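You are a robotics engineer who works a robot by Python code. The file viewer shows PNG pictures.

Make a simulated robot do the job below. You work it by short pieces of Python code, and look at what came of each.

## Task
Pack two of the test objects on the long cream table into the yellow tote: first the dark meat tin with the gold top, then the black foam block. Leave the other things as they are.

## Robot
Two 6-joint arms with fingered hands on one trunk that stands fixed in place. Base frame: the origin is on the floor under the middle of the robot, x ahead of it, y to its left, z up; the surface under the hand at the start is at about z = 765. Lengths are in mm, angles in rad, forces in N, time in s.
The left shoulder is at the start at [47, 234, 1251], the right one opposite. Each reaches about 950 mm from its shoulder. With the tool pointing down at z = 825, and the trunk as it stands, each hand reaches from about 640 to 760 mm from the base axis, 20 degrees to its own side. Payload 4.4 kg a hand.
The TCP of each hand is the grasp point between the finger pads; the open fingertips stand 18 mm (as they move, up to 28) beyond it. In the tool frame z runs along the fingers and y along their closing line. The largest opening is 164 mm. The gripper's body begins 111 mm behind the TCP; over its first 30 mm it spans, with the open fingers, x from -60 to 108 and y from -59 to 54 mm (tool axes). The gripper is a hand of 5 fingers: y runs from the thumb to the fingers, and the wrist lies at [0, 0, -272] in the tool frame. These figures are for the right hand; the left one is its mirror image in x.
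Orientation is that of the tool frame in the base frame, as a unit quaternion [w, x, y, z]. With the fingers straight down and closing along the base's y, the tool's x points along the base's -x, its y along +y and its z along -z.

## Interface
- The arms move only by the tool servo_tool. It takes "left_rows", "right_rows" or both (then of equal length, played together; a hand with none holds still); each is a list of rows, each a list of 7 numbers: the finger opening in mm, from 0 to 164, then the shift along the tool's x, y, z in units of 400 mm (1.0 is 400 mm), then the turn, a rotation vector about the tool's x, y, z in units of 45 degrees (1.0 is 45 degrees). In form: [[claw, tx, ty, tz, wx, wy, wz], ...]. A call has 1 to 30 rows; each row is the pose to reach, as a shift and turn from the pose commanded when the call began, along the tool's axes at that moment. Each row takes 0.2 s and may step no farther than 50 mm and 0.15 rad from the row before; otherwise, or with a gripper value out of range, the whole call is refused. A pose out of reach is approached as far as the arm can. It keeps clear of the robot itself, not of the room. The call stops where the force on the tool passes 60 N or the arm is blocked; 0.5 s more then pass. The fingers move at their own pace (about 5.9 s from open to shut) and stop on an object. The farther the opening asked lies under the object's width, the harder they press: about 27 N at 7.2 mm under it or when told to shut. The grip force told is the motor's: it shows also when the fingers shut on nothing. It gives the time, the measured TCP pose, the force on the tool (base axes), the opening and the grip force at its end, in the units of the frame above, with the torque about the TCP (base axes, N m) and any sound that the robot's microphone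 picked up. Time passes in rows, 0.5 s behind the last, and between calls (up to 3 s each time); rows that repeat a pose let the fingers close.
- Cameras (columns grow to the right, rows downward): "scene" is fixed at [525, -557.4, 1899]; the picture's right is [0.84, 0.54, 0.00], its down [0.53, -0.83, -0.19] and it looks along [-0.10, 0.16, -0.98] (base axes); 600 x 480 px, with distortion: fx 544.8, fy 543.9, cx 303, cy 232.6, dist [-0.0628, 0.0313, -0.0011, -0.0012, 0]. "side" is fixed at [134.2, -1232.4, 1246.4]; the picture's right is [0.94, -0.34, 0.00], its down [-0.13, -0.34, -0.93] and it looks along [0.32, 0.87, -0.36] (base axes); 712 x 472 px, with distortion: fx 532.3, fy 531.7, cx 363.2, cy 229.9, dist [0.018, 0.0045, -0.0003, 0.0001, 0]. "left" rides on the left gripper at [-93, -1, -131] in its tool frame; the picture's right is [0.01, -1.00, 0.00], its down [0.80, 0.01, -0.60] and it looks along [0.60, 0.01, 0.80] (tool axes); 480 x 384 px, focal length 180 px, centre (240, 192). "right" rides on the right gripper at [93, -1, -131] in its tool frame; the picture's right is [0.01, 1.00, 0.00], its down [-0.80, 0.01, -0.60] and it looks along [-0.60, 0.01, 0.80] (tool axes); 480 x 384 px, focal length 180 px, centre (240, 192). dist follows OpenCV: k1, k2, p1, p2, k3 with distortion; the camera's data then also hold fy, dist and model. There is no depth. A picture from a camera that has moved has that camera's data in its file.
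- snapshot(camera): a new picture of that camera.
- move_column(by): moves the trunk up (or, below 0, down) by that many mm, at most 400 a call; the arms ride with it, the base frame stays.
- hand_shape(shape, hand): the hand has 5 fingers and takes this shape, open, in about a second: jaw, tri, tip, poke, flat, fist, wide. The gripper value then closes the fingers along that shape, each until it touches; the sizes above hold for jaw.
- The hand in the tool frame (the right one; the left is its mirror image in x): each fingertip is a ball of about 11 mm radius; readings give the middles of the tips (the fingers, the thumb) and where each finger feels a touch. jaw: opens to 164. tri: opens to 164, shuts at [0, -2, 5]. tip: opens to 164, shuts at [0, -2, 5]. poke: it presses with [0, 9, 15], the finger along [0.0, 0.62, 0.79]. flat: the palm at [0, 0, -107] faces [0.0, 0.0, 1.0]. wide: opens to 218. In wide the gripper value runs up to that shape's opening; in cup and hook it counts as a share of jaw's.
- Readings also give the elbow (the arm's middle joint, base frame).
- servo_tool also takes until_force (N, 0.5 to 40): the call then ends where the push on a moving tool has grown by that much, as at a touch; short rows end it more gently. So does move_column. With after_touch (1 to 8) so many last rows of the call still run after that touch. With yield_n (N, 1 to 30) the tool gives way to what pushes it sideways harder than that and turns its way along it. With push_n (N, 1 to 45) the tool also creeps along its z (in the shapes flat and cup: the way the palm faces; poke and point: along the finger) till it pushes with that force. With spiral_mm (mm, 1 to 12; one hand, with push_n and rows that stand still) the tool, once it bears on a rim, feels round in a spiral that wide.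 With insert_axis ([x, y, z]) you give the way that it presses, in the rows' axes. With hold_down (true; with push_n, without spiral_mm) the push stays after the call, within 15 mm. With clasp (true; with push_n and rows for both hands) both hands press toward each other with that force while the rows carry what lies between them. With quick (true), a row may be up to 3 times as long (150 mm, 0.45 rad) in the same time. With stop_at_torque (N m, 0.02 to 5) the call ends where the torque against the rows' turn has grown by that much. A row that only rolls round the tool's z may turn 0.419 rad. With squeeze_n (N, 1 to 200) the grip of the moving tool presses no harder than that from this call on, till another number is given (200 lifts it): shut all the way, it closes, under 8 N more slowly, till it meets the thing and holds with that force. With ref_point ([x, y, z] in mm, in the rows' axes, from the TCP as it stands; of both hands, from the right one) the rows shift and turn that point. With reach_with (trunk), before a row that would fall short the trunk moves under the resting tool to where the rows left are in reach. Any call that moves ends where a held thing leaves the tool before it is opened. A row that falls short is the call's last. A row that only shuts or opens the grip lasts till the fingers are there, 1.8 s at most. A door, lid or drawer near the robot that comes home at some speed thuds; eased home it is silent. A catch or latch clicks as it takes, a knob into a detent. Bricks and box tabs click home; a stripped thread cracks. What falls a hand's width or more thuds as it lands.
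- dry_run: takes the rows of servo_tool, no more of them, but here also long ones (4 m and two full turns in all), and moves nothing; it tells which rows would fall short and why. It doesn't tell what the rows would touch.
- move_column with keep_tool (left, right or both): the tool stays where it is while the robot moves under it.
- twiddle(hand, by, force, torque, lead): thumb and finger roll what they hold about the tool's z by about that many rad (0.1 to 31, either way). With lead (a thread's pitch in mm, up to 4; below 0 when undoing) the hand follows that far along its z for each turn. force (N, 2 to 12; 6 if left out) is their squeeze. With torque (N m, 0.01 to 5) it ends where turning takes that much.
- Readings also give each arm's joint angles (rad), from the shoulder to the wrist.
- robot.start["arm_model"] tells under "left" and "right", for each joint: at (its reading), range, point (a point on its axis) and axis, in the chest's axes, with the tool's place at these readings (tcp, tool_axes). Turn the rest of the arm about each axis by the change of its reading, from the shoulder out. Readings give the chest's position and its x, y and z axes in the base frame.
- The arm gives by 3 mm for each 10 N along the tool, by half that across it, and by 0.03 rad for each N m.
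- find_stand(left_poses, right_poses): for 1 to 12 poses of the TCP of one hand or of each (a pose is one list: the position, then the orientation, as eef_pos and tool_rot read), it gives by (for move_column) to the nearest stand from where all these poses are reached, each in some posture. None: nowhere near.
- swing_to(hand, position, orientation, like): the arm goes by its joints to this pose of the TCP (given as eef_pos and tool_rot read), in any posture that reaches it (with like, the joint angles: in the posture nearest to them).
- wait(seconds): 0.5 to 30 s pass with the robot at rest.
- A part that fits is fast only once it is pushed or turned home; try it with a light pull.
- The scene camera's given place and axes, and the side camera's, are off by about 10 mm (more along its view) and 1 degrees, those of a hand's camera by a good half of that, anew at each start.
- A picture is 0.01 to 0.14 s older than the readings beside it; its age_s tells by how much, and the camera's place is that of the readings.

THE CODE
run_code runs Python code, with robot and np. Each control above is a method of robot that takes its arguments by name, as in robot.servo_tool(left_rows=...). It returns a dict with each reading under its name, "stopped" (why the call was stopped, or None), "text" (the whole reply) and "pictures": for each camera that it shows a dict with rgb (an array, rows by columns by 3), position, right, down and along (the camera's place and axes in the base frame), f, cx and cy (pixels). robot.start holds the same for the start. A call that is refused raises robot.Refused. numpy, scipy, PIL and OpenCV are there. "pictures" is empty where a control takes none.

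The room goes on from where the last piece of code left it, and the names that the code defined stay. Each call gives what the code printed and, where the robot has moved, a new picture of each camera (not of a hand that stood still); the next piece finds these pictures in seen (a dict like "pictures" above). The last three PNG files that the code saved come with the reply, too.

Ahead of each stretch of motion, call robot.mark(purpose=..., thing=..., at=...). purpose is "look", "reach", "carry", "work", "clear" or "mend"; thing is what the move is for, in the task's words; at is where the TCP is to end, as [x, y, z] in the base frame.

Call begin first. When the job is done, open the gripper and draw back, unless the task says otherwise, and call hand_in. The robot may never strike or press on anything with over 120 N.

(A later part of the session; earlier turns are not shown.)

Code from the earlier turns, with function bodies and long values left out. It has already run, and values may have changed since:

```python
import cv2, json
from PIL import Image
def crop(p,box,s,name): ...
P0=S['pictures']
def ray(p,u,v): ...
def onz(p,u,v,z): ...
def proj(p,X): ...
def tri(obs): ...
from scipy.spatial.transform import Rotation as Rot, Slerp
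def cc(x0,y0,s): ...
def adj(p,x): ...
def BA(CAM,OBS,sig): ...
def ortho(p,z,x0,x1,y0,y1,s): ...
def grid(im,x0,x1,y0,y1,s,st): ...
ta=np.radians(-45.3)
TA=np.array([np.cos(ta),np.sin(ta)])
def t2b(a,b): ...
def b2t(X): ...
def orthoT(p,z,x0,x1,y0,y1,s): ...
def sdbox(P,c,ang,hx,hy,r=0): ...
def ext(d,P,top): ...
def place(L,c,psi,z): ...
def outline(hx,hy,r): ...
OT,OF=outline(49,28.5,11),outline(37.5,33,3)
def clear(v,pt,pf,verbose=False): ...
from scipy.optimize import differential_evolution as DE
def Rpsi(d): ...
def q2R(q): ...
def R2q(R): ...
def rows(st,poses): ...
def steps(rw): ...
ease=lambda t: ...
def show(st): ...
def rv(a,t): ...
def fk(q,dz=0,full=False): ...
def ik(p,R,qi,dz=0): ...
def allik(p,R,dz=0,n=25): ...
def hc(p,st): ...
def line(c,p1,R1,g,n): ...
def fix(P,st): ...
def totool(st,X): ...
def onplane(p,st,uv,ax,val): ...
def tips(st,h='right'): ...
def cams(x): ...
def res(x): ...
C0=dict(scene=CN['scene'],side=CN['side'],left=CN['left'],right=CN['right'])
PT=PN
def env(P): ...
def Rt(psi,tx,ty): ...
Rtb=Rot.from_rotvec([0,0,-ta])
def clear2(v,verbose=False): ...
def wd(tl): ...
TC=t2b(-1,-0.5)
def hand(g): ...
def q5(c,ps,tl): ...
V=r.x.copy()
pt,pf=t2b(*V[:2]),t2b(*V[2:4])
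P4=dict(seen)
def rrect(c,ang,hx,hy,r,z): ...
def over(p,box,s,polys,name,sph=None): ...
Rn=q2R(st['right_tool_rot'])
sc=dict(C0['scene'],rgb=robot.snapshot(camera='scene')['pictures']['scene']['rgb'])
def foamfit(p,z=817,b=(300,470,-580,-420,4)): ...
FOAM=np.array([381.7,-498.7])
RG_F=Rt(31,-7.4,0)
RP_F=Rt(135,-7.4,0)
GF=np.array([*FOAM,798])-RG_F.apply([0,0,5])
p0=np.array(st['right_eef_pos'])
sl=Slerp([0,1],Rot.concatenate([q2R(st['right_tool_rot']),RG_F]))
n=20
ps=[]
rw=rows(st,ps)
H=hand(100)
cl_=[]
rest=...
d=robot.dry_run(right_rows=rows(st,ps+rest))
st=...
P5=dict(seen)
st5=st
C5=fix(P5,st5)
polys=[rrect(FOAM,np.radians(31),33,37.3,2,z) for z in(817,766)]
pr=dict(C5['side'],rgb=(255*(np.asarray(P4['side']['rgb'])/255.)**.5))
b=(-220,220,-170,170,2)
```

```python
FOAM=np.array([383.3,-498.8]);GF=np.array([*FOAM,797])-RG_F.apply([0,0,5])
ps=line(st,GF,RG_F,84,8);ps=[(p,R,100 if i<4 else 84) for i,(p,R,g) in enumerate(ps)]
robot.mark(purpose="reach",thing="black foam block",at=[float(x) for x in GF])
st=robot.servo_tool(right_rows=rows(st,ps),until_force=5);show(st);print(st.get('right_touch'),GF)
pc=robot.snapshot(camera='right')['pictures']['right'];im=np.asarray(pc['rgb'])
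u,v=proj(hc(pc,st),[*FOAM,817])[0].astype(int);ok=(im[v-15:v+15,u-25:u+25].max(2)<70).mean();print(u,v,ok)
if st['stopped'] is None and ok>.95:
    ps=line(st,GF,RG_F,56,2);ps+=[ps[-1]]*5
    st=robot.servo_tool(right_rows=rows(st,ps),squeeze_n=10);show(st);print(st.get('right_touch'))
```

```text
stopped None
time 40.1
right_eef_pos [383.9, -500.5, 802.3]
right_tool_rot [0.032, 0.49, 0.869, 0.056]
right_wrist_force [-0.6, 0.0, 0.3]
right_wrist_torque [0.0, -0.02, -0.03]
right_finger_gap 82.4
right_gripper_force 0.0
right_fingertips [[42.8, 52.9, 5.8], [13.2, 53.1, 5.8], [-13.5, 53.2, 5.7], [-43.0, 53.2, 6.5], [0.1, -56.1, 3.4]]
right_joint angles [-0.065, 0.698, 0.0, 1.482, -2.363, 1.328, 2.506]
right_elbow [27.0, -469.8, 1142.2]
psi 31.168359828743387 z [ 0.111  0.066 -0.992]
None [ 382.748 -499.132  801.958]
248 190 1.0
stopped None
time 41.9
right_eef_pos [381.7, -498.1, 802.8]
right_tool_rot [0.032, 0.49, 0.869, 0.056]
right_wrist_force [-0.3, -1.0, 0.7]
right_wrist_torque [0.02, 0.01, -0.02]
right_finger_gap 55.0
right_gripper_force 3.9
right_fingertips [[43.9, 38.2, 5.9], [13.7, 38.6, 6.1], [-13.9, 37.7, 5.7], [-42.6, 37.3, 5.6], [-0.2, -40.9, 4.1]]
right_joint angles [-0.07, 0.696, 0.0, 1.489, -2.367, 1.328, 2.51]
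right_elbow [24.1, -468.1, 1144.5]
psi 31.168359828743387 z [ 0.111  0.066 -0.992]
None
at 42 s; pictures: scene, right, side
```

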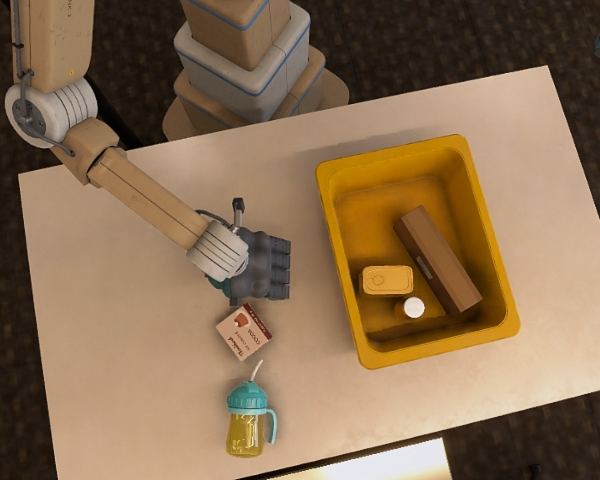

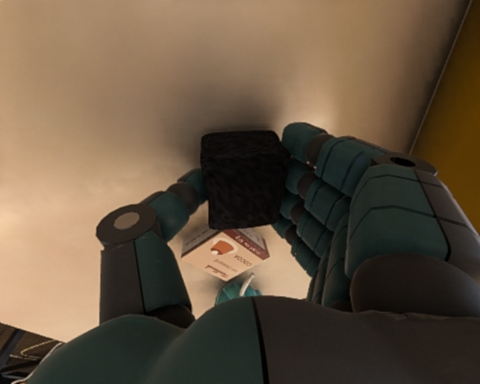

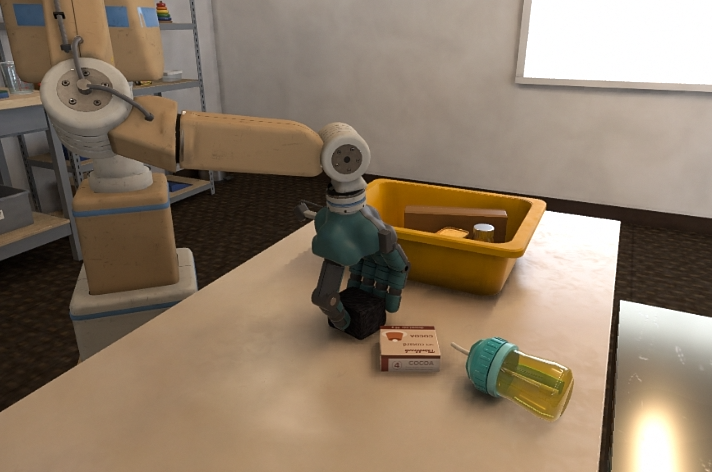

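```python
P6=dict(seen);st6=st;C6=fix(P6,st6)
print(st['text'])
g_=lambda p:dict(p,rgb=(255*(np.asarray(p['rgb'])/255.)**.5))
polys=[rrect(FOAM,np.radians(31),33,37.3,2,z) for z in(817,768)]
over(g_(C6['right']),(150,100,350,260),5,polys,'a.png')
over(g_(C6['side']),(300,250,420,350),8,[],'b.png')
v=V.copy();v[:2]=[48.5,-62.5];v[4]=123;v[8:]=[-7.4,0];HF=hand(76)
def cf(w):
    u=v.copy();u[2:4]=w[:2];u[5]=w[2];o=clear2(u,True);return {k:x for k,x in o.items() if k.startswith('foam')}
r=DE(lambda w:-min(cf(w).values()),[(-110,-60),(-80,-40),(95,150)],seed=1,maxiter=80,tol=1e-4,polish=False);W=r.x;print(W,cf(W),t2b(*W[:2]))
```

```text
time: 41.9
left_eef_pos: [643.2, -31.9, 1389.8]
left_tool_rot: [0.008, 0.0, 1.0, 0.0]
left_wrist_force: [-0.4, -0.1, -0.2]
left_mean force: [-0.14, -0.01, 0.04]
left_wrist_torque: [0.0, 0.01, -0.02]
left_finger_gap: 163.8
left_gripper_force: 0.0
left_shape: jaw
left_fingertips: [[-42.8, 92.5, 6.6], [-14.8, 93.1, 5.7], [13.5, 93.4, 5.3], [42.8, 92.9, 5.6], [0.2, -97.7, 3.0]]
left_joint angles: [1.878, 0.026, 0.0, 0.307, 0.414, -2.033, 2.053]
left_elbow: [357.8, 104.2, 1539.7]
right_eef_pos: [381.7, -498.1, 802.8]
right_tool_rot: [0.032, 0.49, 0.869, 0.056]
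right_wrist_force: [-0.3, -1.0, 0.7]
right_mean force: [-0.16, 0.02, 0.04]
right_wrist_torque: [0.02, 0.01, -0.02]
right_finger_gap: 55.0
right_gripper_force: 3.9
right_shape: jaw
right_fingertips: [[43.9, 38.2, 5.9], [13.7, 38.6, 6.1], [-13.9, 37.7, 5.7], [-42.6, 37.3, 5.6], [-0.2, -40.9, 4.1]]
right_joint angles: [-0.07, 0.696, 0.0, 1.489, -2.367, 1.328, 2.51]
right_elbow: [24.1, -468.1, 1144.5]
right joints allow a turn about the tool's z of: [0.349, -5.411]
trunk travel left (down, up): [-667.0, 75.0]
chest position: [9.3, -5.5, 1414.0]
chest axes: [[1.0, 0.0, -0.0071], [0.0, 1.0, 0.0037], [0.0071, -0.0037, 1.0]]
stops so far: 1, the hardest at 60 N
[-79.19  -57.716  99.362] {'foamh-wall': 8.95, 'foamh-carton': 12.42, 'foamh-cyl': 106.41, 'foamh-tin': 8.95, 'foamo-wall': 14.19, 'foamo-carton': 8.95, 'foamo-cyl': 123.4, 'foamo-tin': 53.19} [ 525.415 -282.15 ]
at 42 s; pictures: a.png, b.png
```

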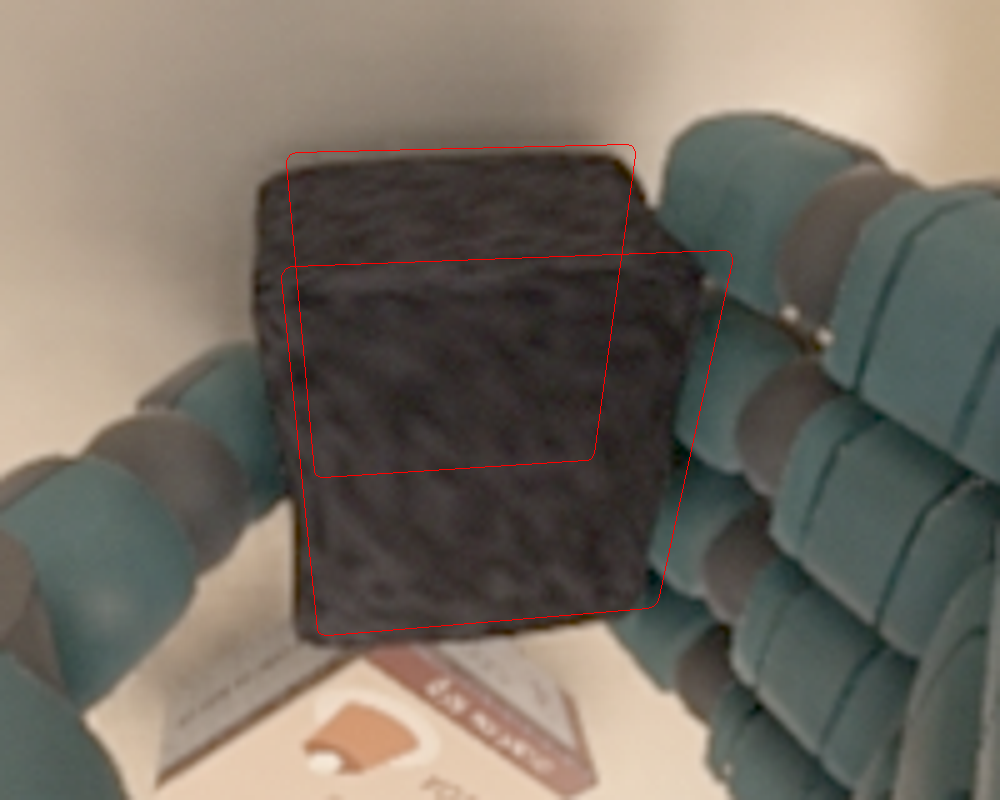

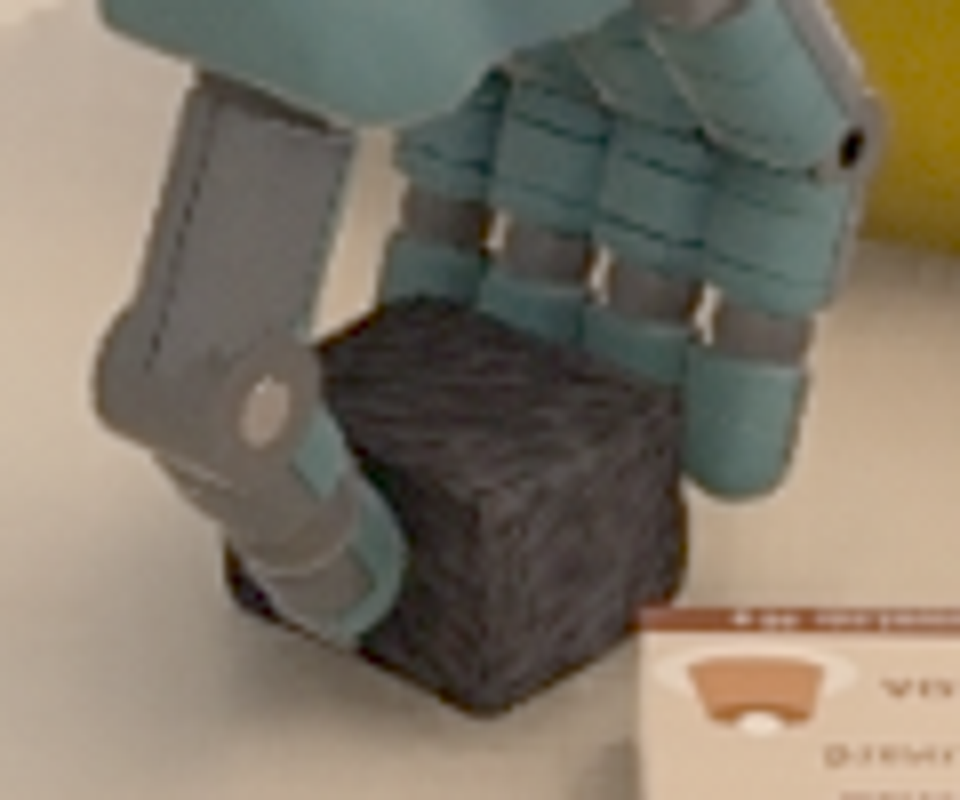

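```python
HF=hand(75)
def cf(w):
    out={};c=np.array(w[:2]);ang=np.radians(w[2])-ta
    for L,P,k in((HF,(Rtb*Rt(w[2],-7.4,0)).apply(HF[:,:3]-[0,0,5])+[*c,802],'h'),(OF,place(OF,c-3*np.array([np.cos(ang),np.sin(ang)]),ang,776),'o')):
        E=env(P);E['tin']=ext(sdbox(P,np.array([48.5,-62.5]),np.radians(123)-ta,28.5,49,11),P,854)
        for o,d in E.items(): out[k+'-'+o]=round(float((d-L[:,3]).min()),2)
    return out
best={}
for ps_ in(100,110,120,128,135,142):
    r=DE(lambda w:-min(cf([*w,ps_]).values()),[(-110,-60),(-80,-40)],seed=1,maxiter=50,tol=1e-4,polish=False);best[ps_]=r.x;print(ps_,r.x,cf([*r.x,ps_]))
```

```text
100 [-79.363 -58.782] {'h-wall': 7.97, 'h-carton': 13.33, 'h-cyl': 106.27, 'h-tin': 7.97, 'o-wall': 11.47, 'o-carton': 10.03, 'o-cyl': 121.53, 'o-tin': 50.6}
110 [-83.408 -49.466] {'h-wall': 4.97, 'h-carton': 25.53, 'h-cyl': 92.85, 'h-tin': 4.97, 'o-wall': 22.81, 'o-carton': 4.99, 'o-cyl': 126.66, 'o-tin': 60.4}
120 [-86.221 -50.337] {'h-wall': 5.49, 'h-carton': 39.55, 'h-cyl': 85.95, 'h-tin': 5.49, 'o-wall': 25.32, 'o-carton': 5.49, 'o-cyl': 133.24, 'o-tin': 68.13}
128 [-88.659 -53.991] {'h-wall': 7.31, 'h-carton': 40.25, 'h-cyl': 83.75, 'h-tin': 7.31, 'o-wall': 25.3, 'o-carton': 7.31, 'o-cyl': 139.61, 'o-tin': 69.47}
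135 [-90.636 -59.056] {'h-wall': 9.69, 'h-carton': 38.51, 'h-cyl': 83.76, 'h-tin': 9.69, 'o-wall': 23.71, 'o-carton': 9.7, 'o-cyl': 145.43, 'o-tin': 67.16}
142 [-84.503 -58.471] {'h-wall': 6.38, 'h-carton': 33.7, 'h-cyl': 76.26, 'h-tin': 6.6, 'o-wall': 21.28, 'o-carton': 6.38, 'o-cyl': 141.2, 'o-tin': 57.46}
at 42 s; pictures: none, as the robot has not moved
```

```python
pf=t2b(*best[135]);RP_F=Rt(135,-7.4,0);RH_F=Rt(135,-4,0)
PF=np.array([*pf,802])-RP_F.apply([0,0,5])
p0=np.array(st['right_eef_pos']);sl=Slerp([0,1],Rot.concatenate([q2R(st['right_tool_rot']),RH_F]))
n=25;ps=[]
for i in range(1,n+1):
    t=i/n;h=ease((t-.28)/.72);z=p0[2]+(944-p0[2])*ease(t/.48);a=ease((t-.16)/.84)
    ps.append((np.r_[p0[:2]+(PF[:2]-p0[:2])*h,z],Rt(31.1+103.9*a,-7.4+3.4*a,0),52))
rw=rows(st,ps);print(steps(rw))
H=np.vstack([hand(55),OF+[0,-3,40,0]]);cl_=[]
for p,R,g in ps:
    X=R.apply(H[:,:3])+p;X=np.c_[b2t(X),X[:,2]];cl_.append(round((ext(sdbox(X,np.zeros(2),0,204,156,20),X,885)-H[:,3]).min()))
print(cl_)
d=robot.dry_run(right_rows=rows(st,ps+[([*PF[:2],z],RP_F,52) for z in(905,860,830,798)]));print(d['text'])
if d['text'].startswith('every') and min(cl_)>10:
    robot.mark(purpose="carry",thing="black foam block",at=[float(x) for x in PF])
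    st=robot.servo_tool(right_rows=rw);show(st);print(PF)
```

```text
(array([ 3.,  8., 12., 15., 17., 17., 17., 17., 16., 16., 16., 16., 18., 20., 21., 22., 22., 21., 20., 18., 16., 14., 10.,  7.,  2.]), array([0.  , 0.  , 0.  , 0.  , 0.01, 0.03, 0.05, 0.07, 0.09, 0.1 , 0.11, 0.12, 0.12, 0.13, 0.13, 0.13, 0.12, 0.12, 0.11, 0.1 , 0.09, 0.07, 0.05, 0.03, 0.01]))
[71, 71, 71, 74, 79, 88, 97, 103, 102, 93, 83, 67, 49, 31, 19, 16, 13, 13, 13, 14, 14, 14, 14, 14, 14]
every row is in reach
right fingertips at the last pose, as now bent (base frame): [[461.0, -279.0, 797.0], [481.0, -259.0, 797.0], [501.0, -239.0, 797.0], [522.0, -219.0, 797.0], [547.0, -305.0, 790.0]]
stopped None
time 47.2
right_eef_pos [518.0, -277.0, 944.5]
right_tool_rot [-0.014, -0.381, 0.924, 0.031]
right_wrist_force [0.7, -1.1, 0.2]
right_wrist_torque [0.03, 0.01, 0.0]
right_finger_gap 52.6
right_gripper_force 2.3
right_fingertips [[42.4, 36.4, 7.0], [14.3, 37.1, 7.6], [-13.3, 37.2, 6.8], [-42.8, 38.0, 7.2], [-0.1, -42.9, 4.4]]
right_joint angles [0.45, 0.262, 0.0, 1.538, -2.8, 2.002, 0.941]
right_elbow [211.5, -316.9, 1122.1]
psi 134.81200188004195 z [-0.049  0.047 -0.998]
[ 516.867 -275.411  806.958]
at 47 s; pictures: scene, right, left, side
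```

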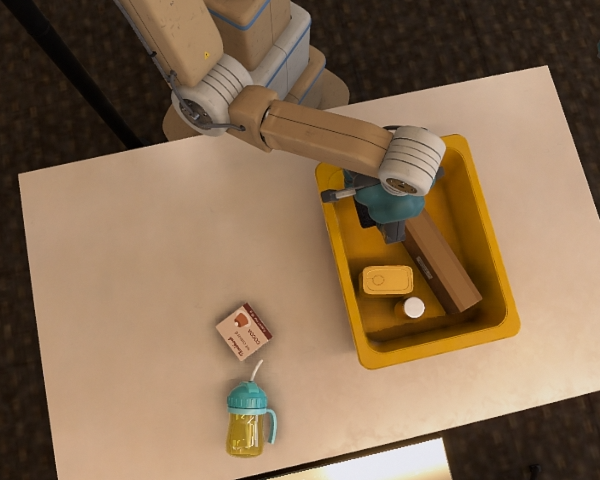

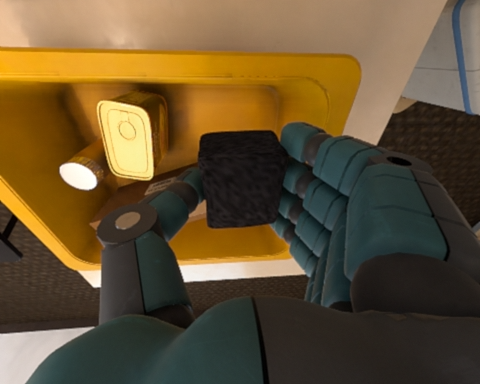

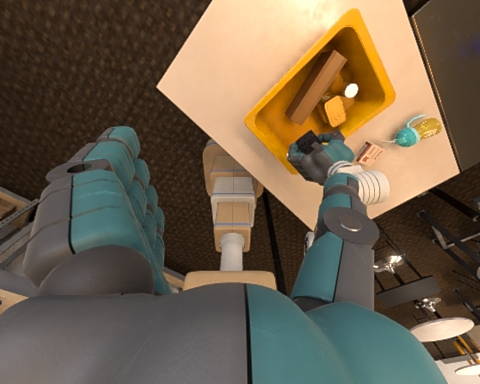

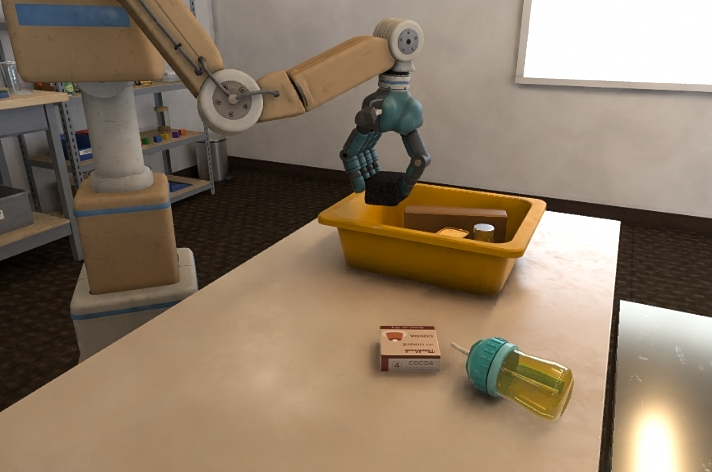

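```python
P7=dict(seen);st7=st;C7=fix(P7,st7)
Rn=q2R(st['right_tool_rot']);pn_=np.array(st['right_eef_pos'])
yh=np.array([np.cos(np.radians(31)),np.sin(np.radians(31))])
FO=[totool(st6,rrect(FOAM-4.3*yh,np.radians(31),33,37.3,2,z)) for z in(817,768)]
polys=[Rn.apply(f)+pn_ for f in FO]+[rrect(PT['cyl'],0,20,20,20,872),rrect(TC,ta,178,135,32,884),np.array([PT[k] for k in 'EFGH']),rrect(t2b(48.5,-62.5),np.radians(123),28.5,49,11,853)]
H=hand(54);SP=np.c_[Rn.apply(H[:,:3])+pn_,H[:,3]]
over(C7['side'],(320,90,500,260),6,polys,'a.png',SP[36:])
over(C7['right'],(40,30,400,280),3,polys+[rrect(TC,ta,160,120,22,773),RP_F.apply(FO[1])+PF],'b.png')
print(robot.dry_run(right_rows=[[52,0,0,0,0,0,0]])['text']);print(tips(st))
```

```text
every row is in reach
right fingertips at the last pose, as now bent (base frame): [[461.0, -280.0, 939.0], [482.0, -260.0, 939.0], [502.0, -240.0, 939.0], [522.0, -219.0, 939.0], [548.0, -307.0, 937.0]]
[[ 461.984 -280.798  940.085]
 [ 481.394 -260.467  939.471]
 [ 500.94  -240.978  940.214]
 [ 521.282 -219.599  939.802]
 [ 548.018 -307.088  937.195]]
at 47 s; pictures: scene, side, a.png, b.png
```

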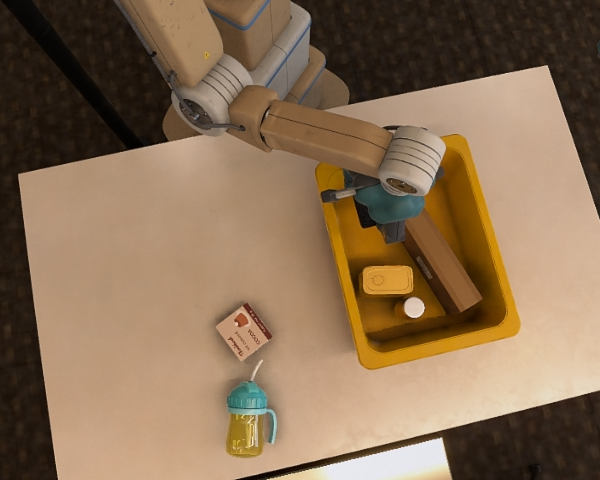

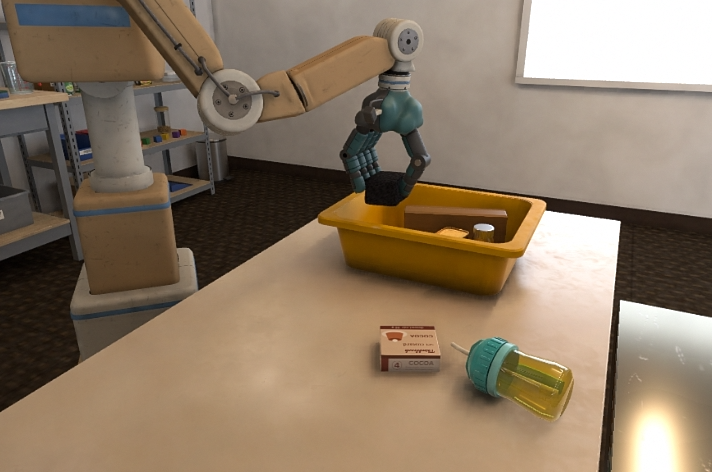

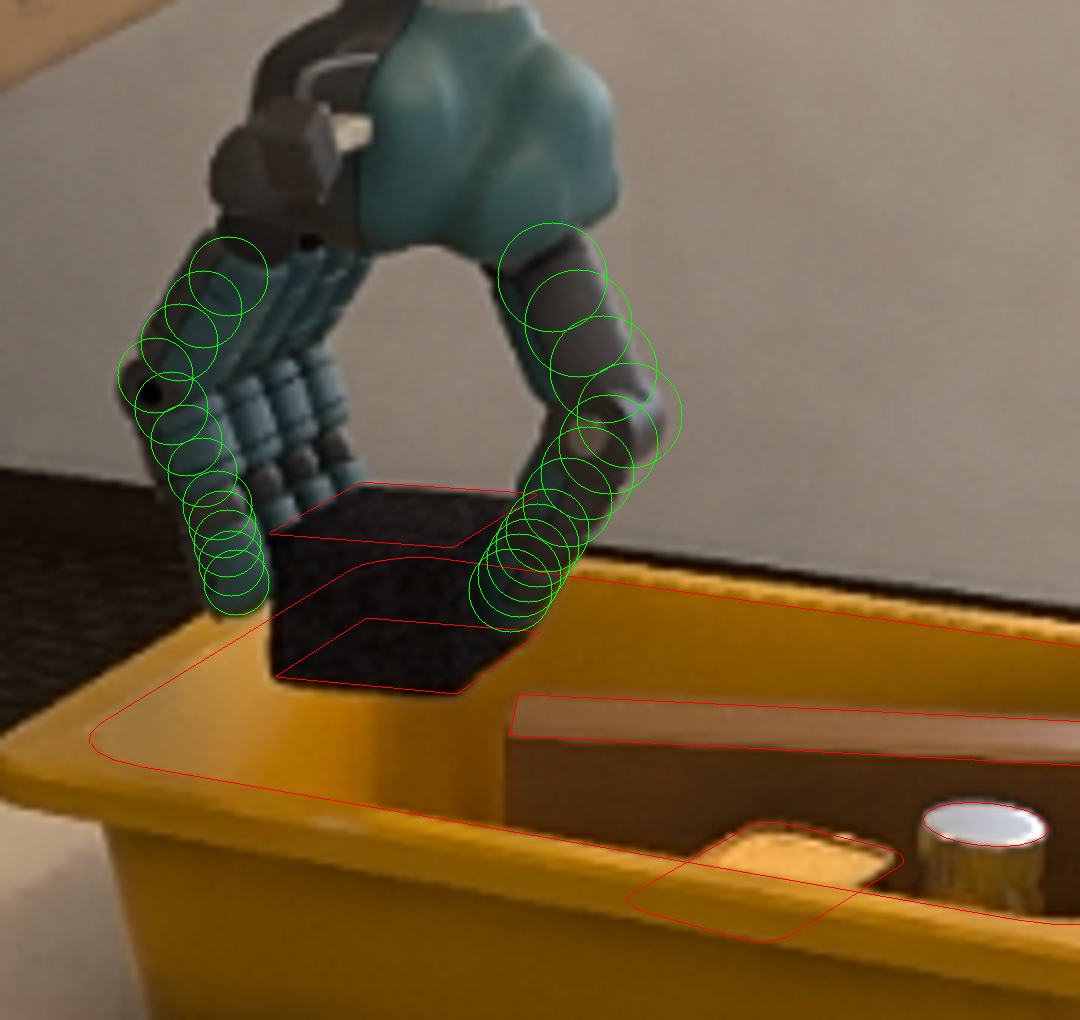

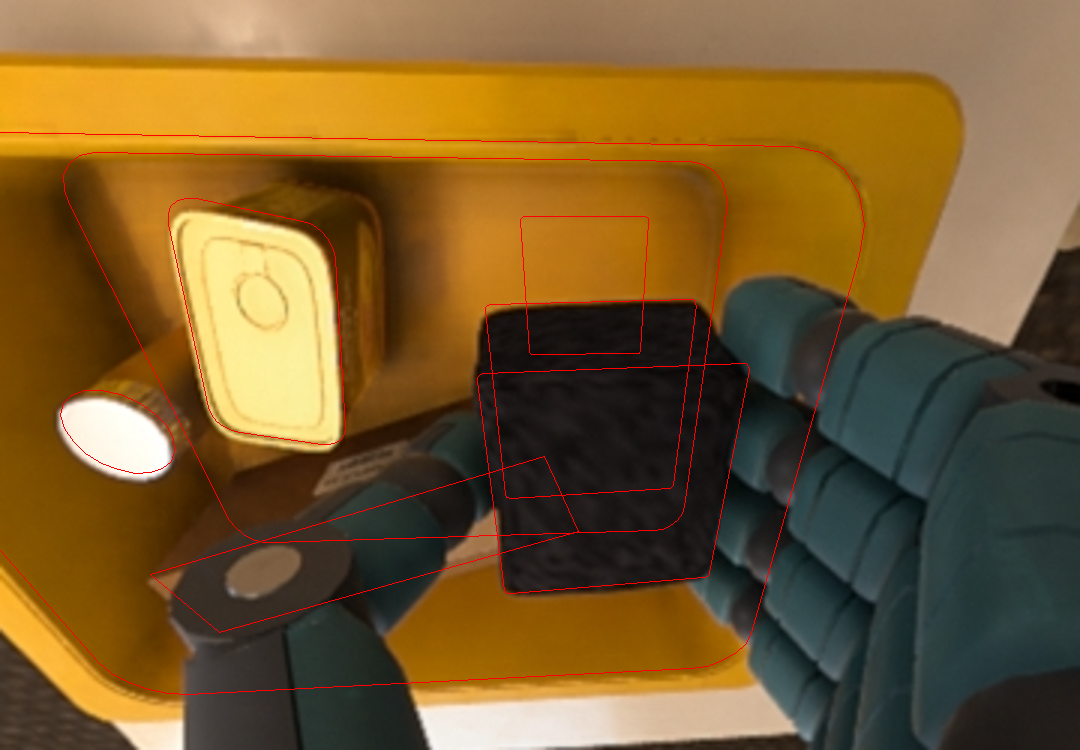

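```python
p0=np.array(st['right_eef_pos']);tgt=PF[:2]+1.0*TA;sl=Slerp([0,1],Rot.concatenate([q2R(st['right_tool_rot']),RP_F]))
n=14;ps=[(np.r_[p0[:2]+(tgt-p0[:2])*ease(i/3),p0[2]+(805.5-p0[2])*i/n],sl(ease(i/6)),52) for i in range(1,n+1)]
rw=rows(st,ps);d=robot.dry_run(right_rows=rw);print(d['text'])
if d['text'].startswith('every'):
    st=robot.servo_tool(right_rows=rw,until_force=3);show(st);print(st.get('right_touch'),tgt)
```

```text
every row is in reach
right fingertips at the last pose, as now bent (base frame): [[461.0, -279.0, 802.0], [481.0, -258.0, 803.0], [501.0, -239.0, 803.0], [522.0, -218.0, 803.0], [548.0, -305.0, 795.0]]
stopped None
time 53.4
right_eef_pos [515.8, -274.5, 804.7]
right_tool_rot [-0.022, -0.38, 0.923, 0.059]
right_wrist_force [0.5, -0.7, 1.5]
right_wrist_torque [0.02, 0.03, 0.01]
right_finger_gap 52.6
right_gripper_force 2.1
right_fingertips [[42.4, 36.4, 7.0], [14.3, 37.1, 7.6], [-13.3, 37.2, 6.8], [-42.8, 38.0, 7.2], [-0.1, -42.9, 4.4]]
right_joint angles [0.442, 0.211, 0.0, 1.126, -2.829, 1.63, 0.827]
right_elbow [204.4, -301.1, 1115.5]
psi 134.76941632728452 z [-0.085  0.092 -0.992]
None [ 517.57  -276.122]
at 53 s; pictures: scene, right, left, side
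```

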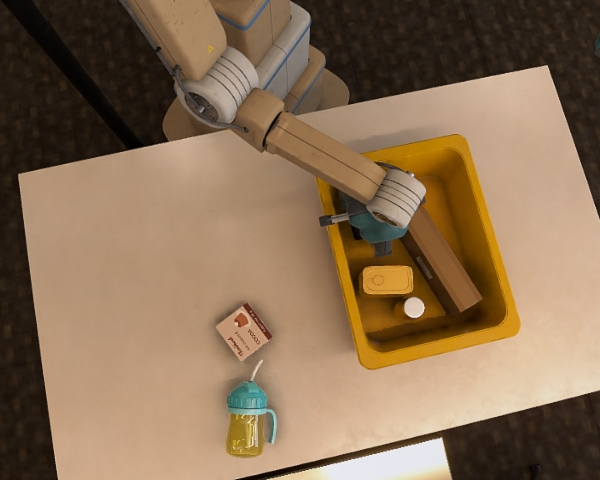

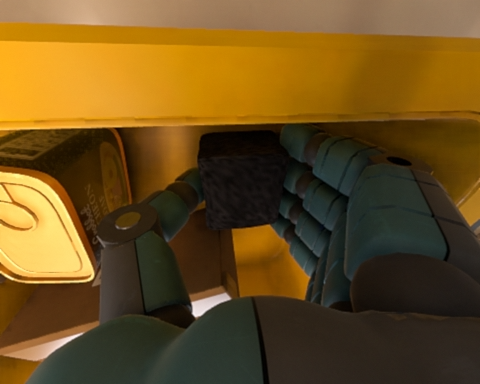

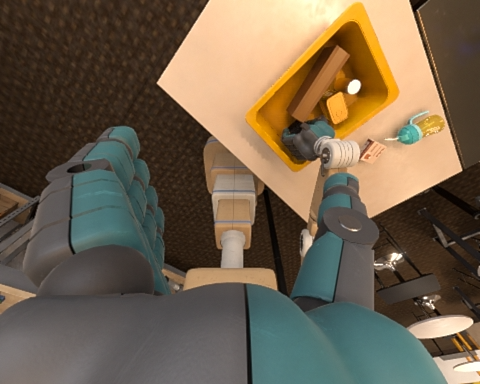

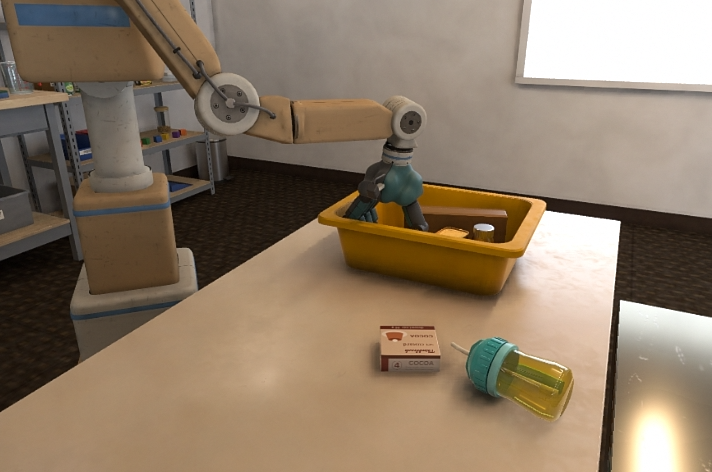

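```python
p0=np.array(st['right_eef_pos']);Rn=q2R(st['right_tool_rot']);sh=np.r_[3.5*TA,0]
ps=[(p0+sh*ease(i/5),Rn,76) for i in range(1,7)]
END=np.array([420,-450,1010.]);sl=Slerp([0,1],Rot.concatenate([Rn,Rt(120,0,0)]));n=22;p1=p0+sh
for i in range(1,n+1):
    t=i/n;z=p1[2]+125*ease(t/.45)+(END[2]-p1[2]-125)*ease((t-.3)/.7);h=ease((t-.36)/.64)
    ps.append((np.r_[p1[:2]+(END[:2]-p1[:2])*h,z],sl(ease((t-.28)/.6)),76 if z<925 else 164))
rw=rows(st,ps);print(steps(rw),[round(p[2]) for p,R,g in ps]);d=robot.dry_run(right_rows=rw);print(d['text'])
if d['text'].startswith('every'):
    robot.mark(purpose="clear",thing="black foam block",at=[float(x) for x in END])
    st=robot.servo_tool(right_rows=rw);show(st);print(st['text'][-250:])
```

```text
(array([ 0.,  1.,  1.,  1.,  0.,  0.,  4., 10., 14., 17., 19., 19., 17., 16., 13., 11., 14., 17., 20., 22., 22., 22., 21., 20., 17., 13.,  8.,  3.]), array([0.  , 0.  , 0.  , 0.  , 0.  , 0.  , 0.  , 0.  , 0.  , 0.  , 0.  , 0.  , 0.  , 0.01, 0.02, 0.02, 0.03, 0.03, 0.03, 0.03, 0.03, 0.03, 0.02, 0.02, 0.01,
       0.  , 0.  , 0.  ])) [805, 805, 805, 805, 805, 805, 808, 818, 832, 849, 868, 887, 904, 920, 932, 940, 946, 952, 960, 968, 975, 983, 990, 997, 1002, 1006, 1009, 1010]
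every row is in reach
right fingertips at the last pose, as now bent (base frame): [[368.0, -441.0, 1003.0], [393.0, -426.0, 1003.0], [417.0, -412.0, 1003.0], [442.0, -398.0, 1003.0], [445.0, -488.0, 1006.0]]
stopped None
time 59.9
right_eef_pos [423.3, -451.1, 1010.7]
right_tool_rot [-0.001, -0.261, 0.965, 0.004]
right_wrist_force [0.2, -0.1, 0.5]
right_wrist_torque [0.02, -0.04, 0.0]
right_finger_gap 163.3
right_gripper_force 0.0
right_fingertips [[43.4, 92.4, 5.6], [13.1, 93.6, 6.2], [-14.2, 93.4, 6.2], [-43.7, 92.5, 6.2], [-0.3, -98.0, 3.1]]
right_joint angles [0.178, 0.867, 0.0, 1.841, -2.211, 1.904, 1.318]
right_elbow [107.0, -511.2, 1195.4]
psi 120.26898739990355 z [-0.004  0.007 -1.   ]
allow a turn about the tool's z of: [1.571, -4.189]
trunk travel left (down, up): [-667.0, 75.0]
chest position: [9.6, -5.1, 1415.8]
chest axes: [[1.0, 0.0001, -0.0075], [0.0, 1.0, 0.0037], [0.0075, -0.0037, 1.0]]
stops so far: 1, the hardest at 60 N
at 60 s; pictures: scene, right, side
```

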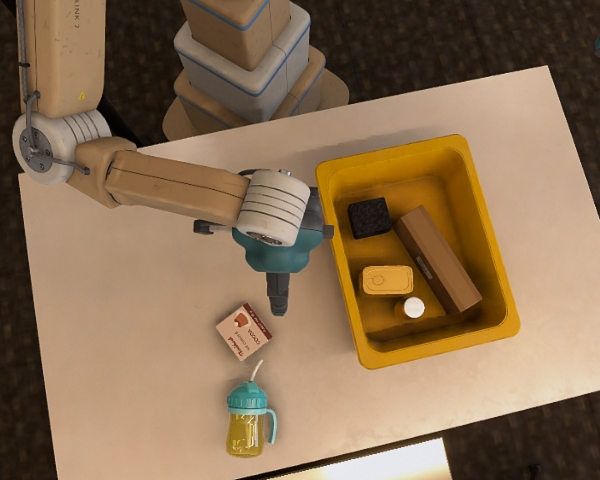

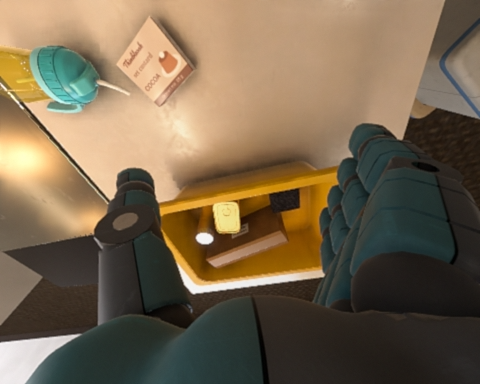

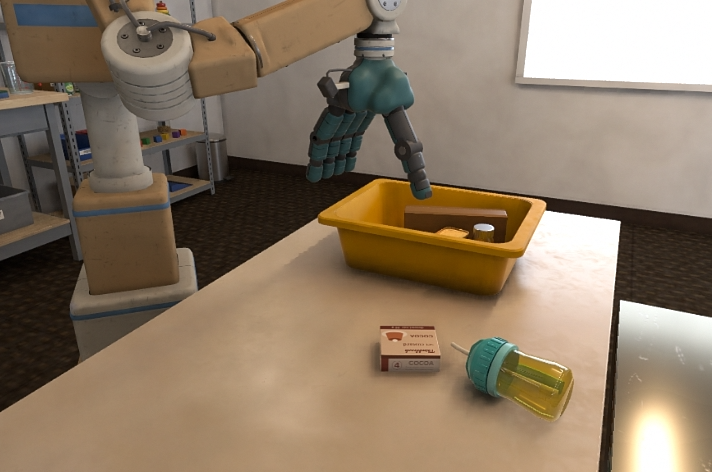

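```python
crop(seen['scene'],(300,120,540,380),4,'a.png')
dd=np.clip(2*np.abs(np.asarray(seen['scene']['rgb']).astype(int)-np.asarray(P0['scene']['rgb'])),0,255).astype(np.uint8);Image.fromarray(dd).resize((1200,960)).save('b.png')
```

```text
at 60 s; pictures: a.png, b.png
```

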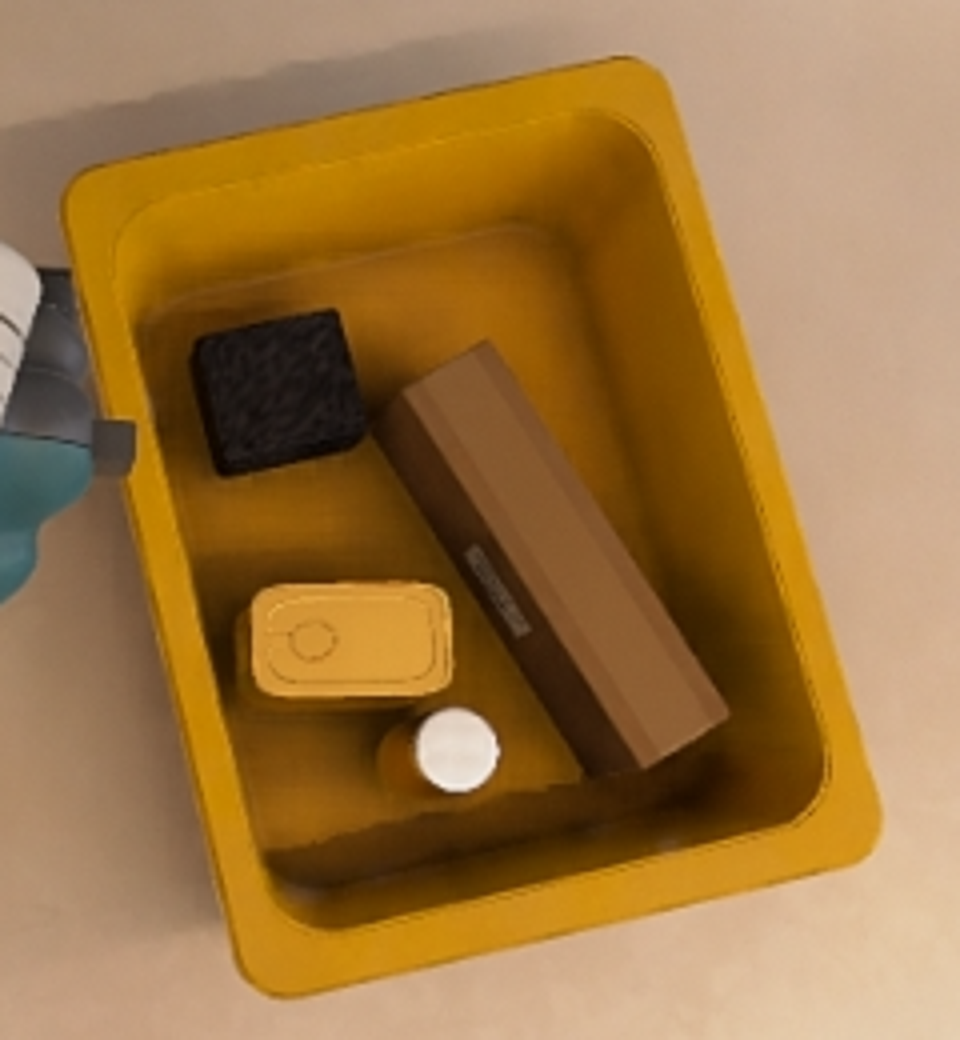

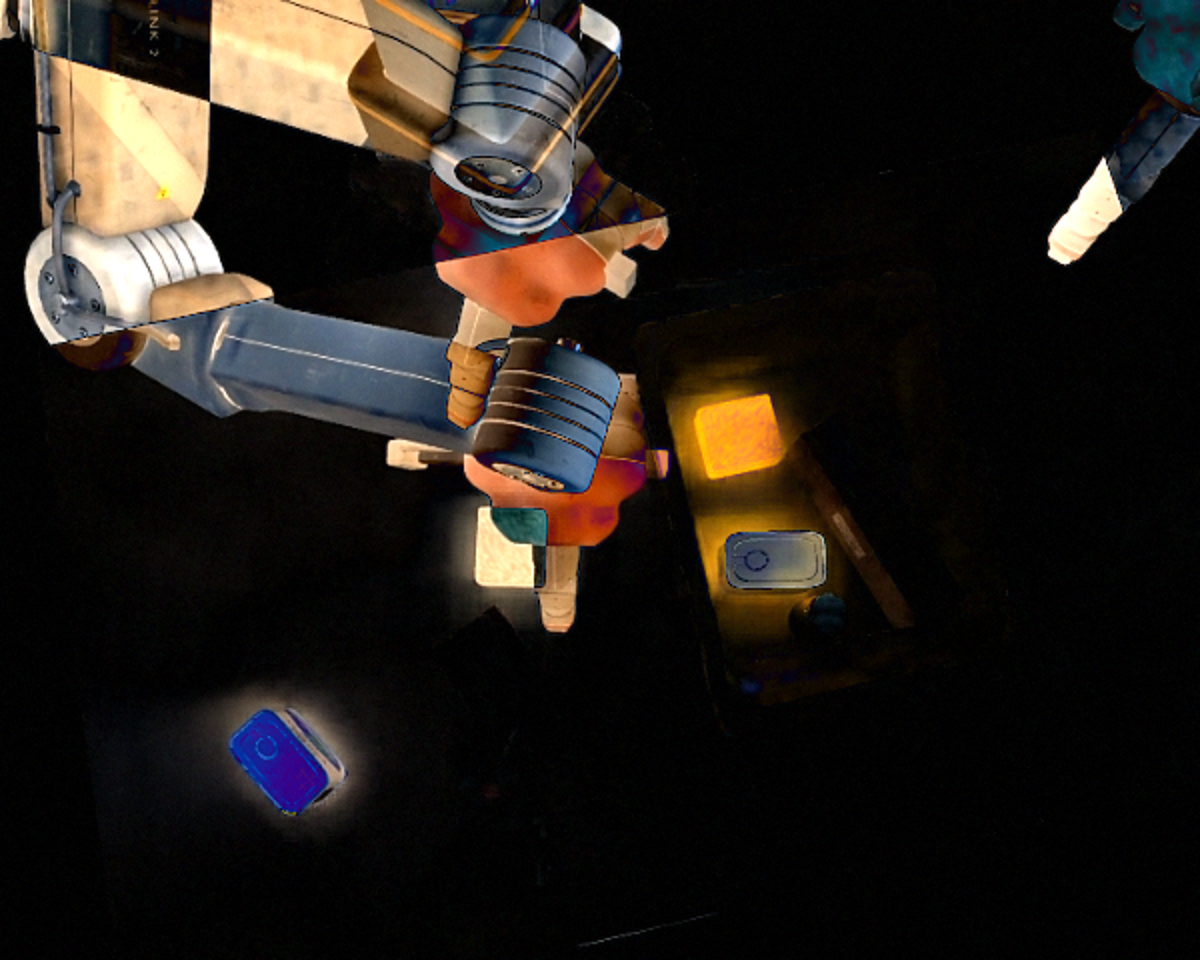

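Request:
hand_in()

```text
Handed in.
```

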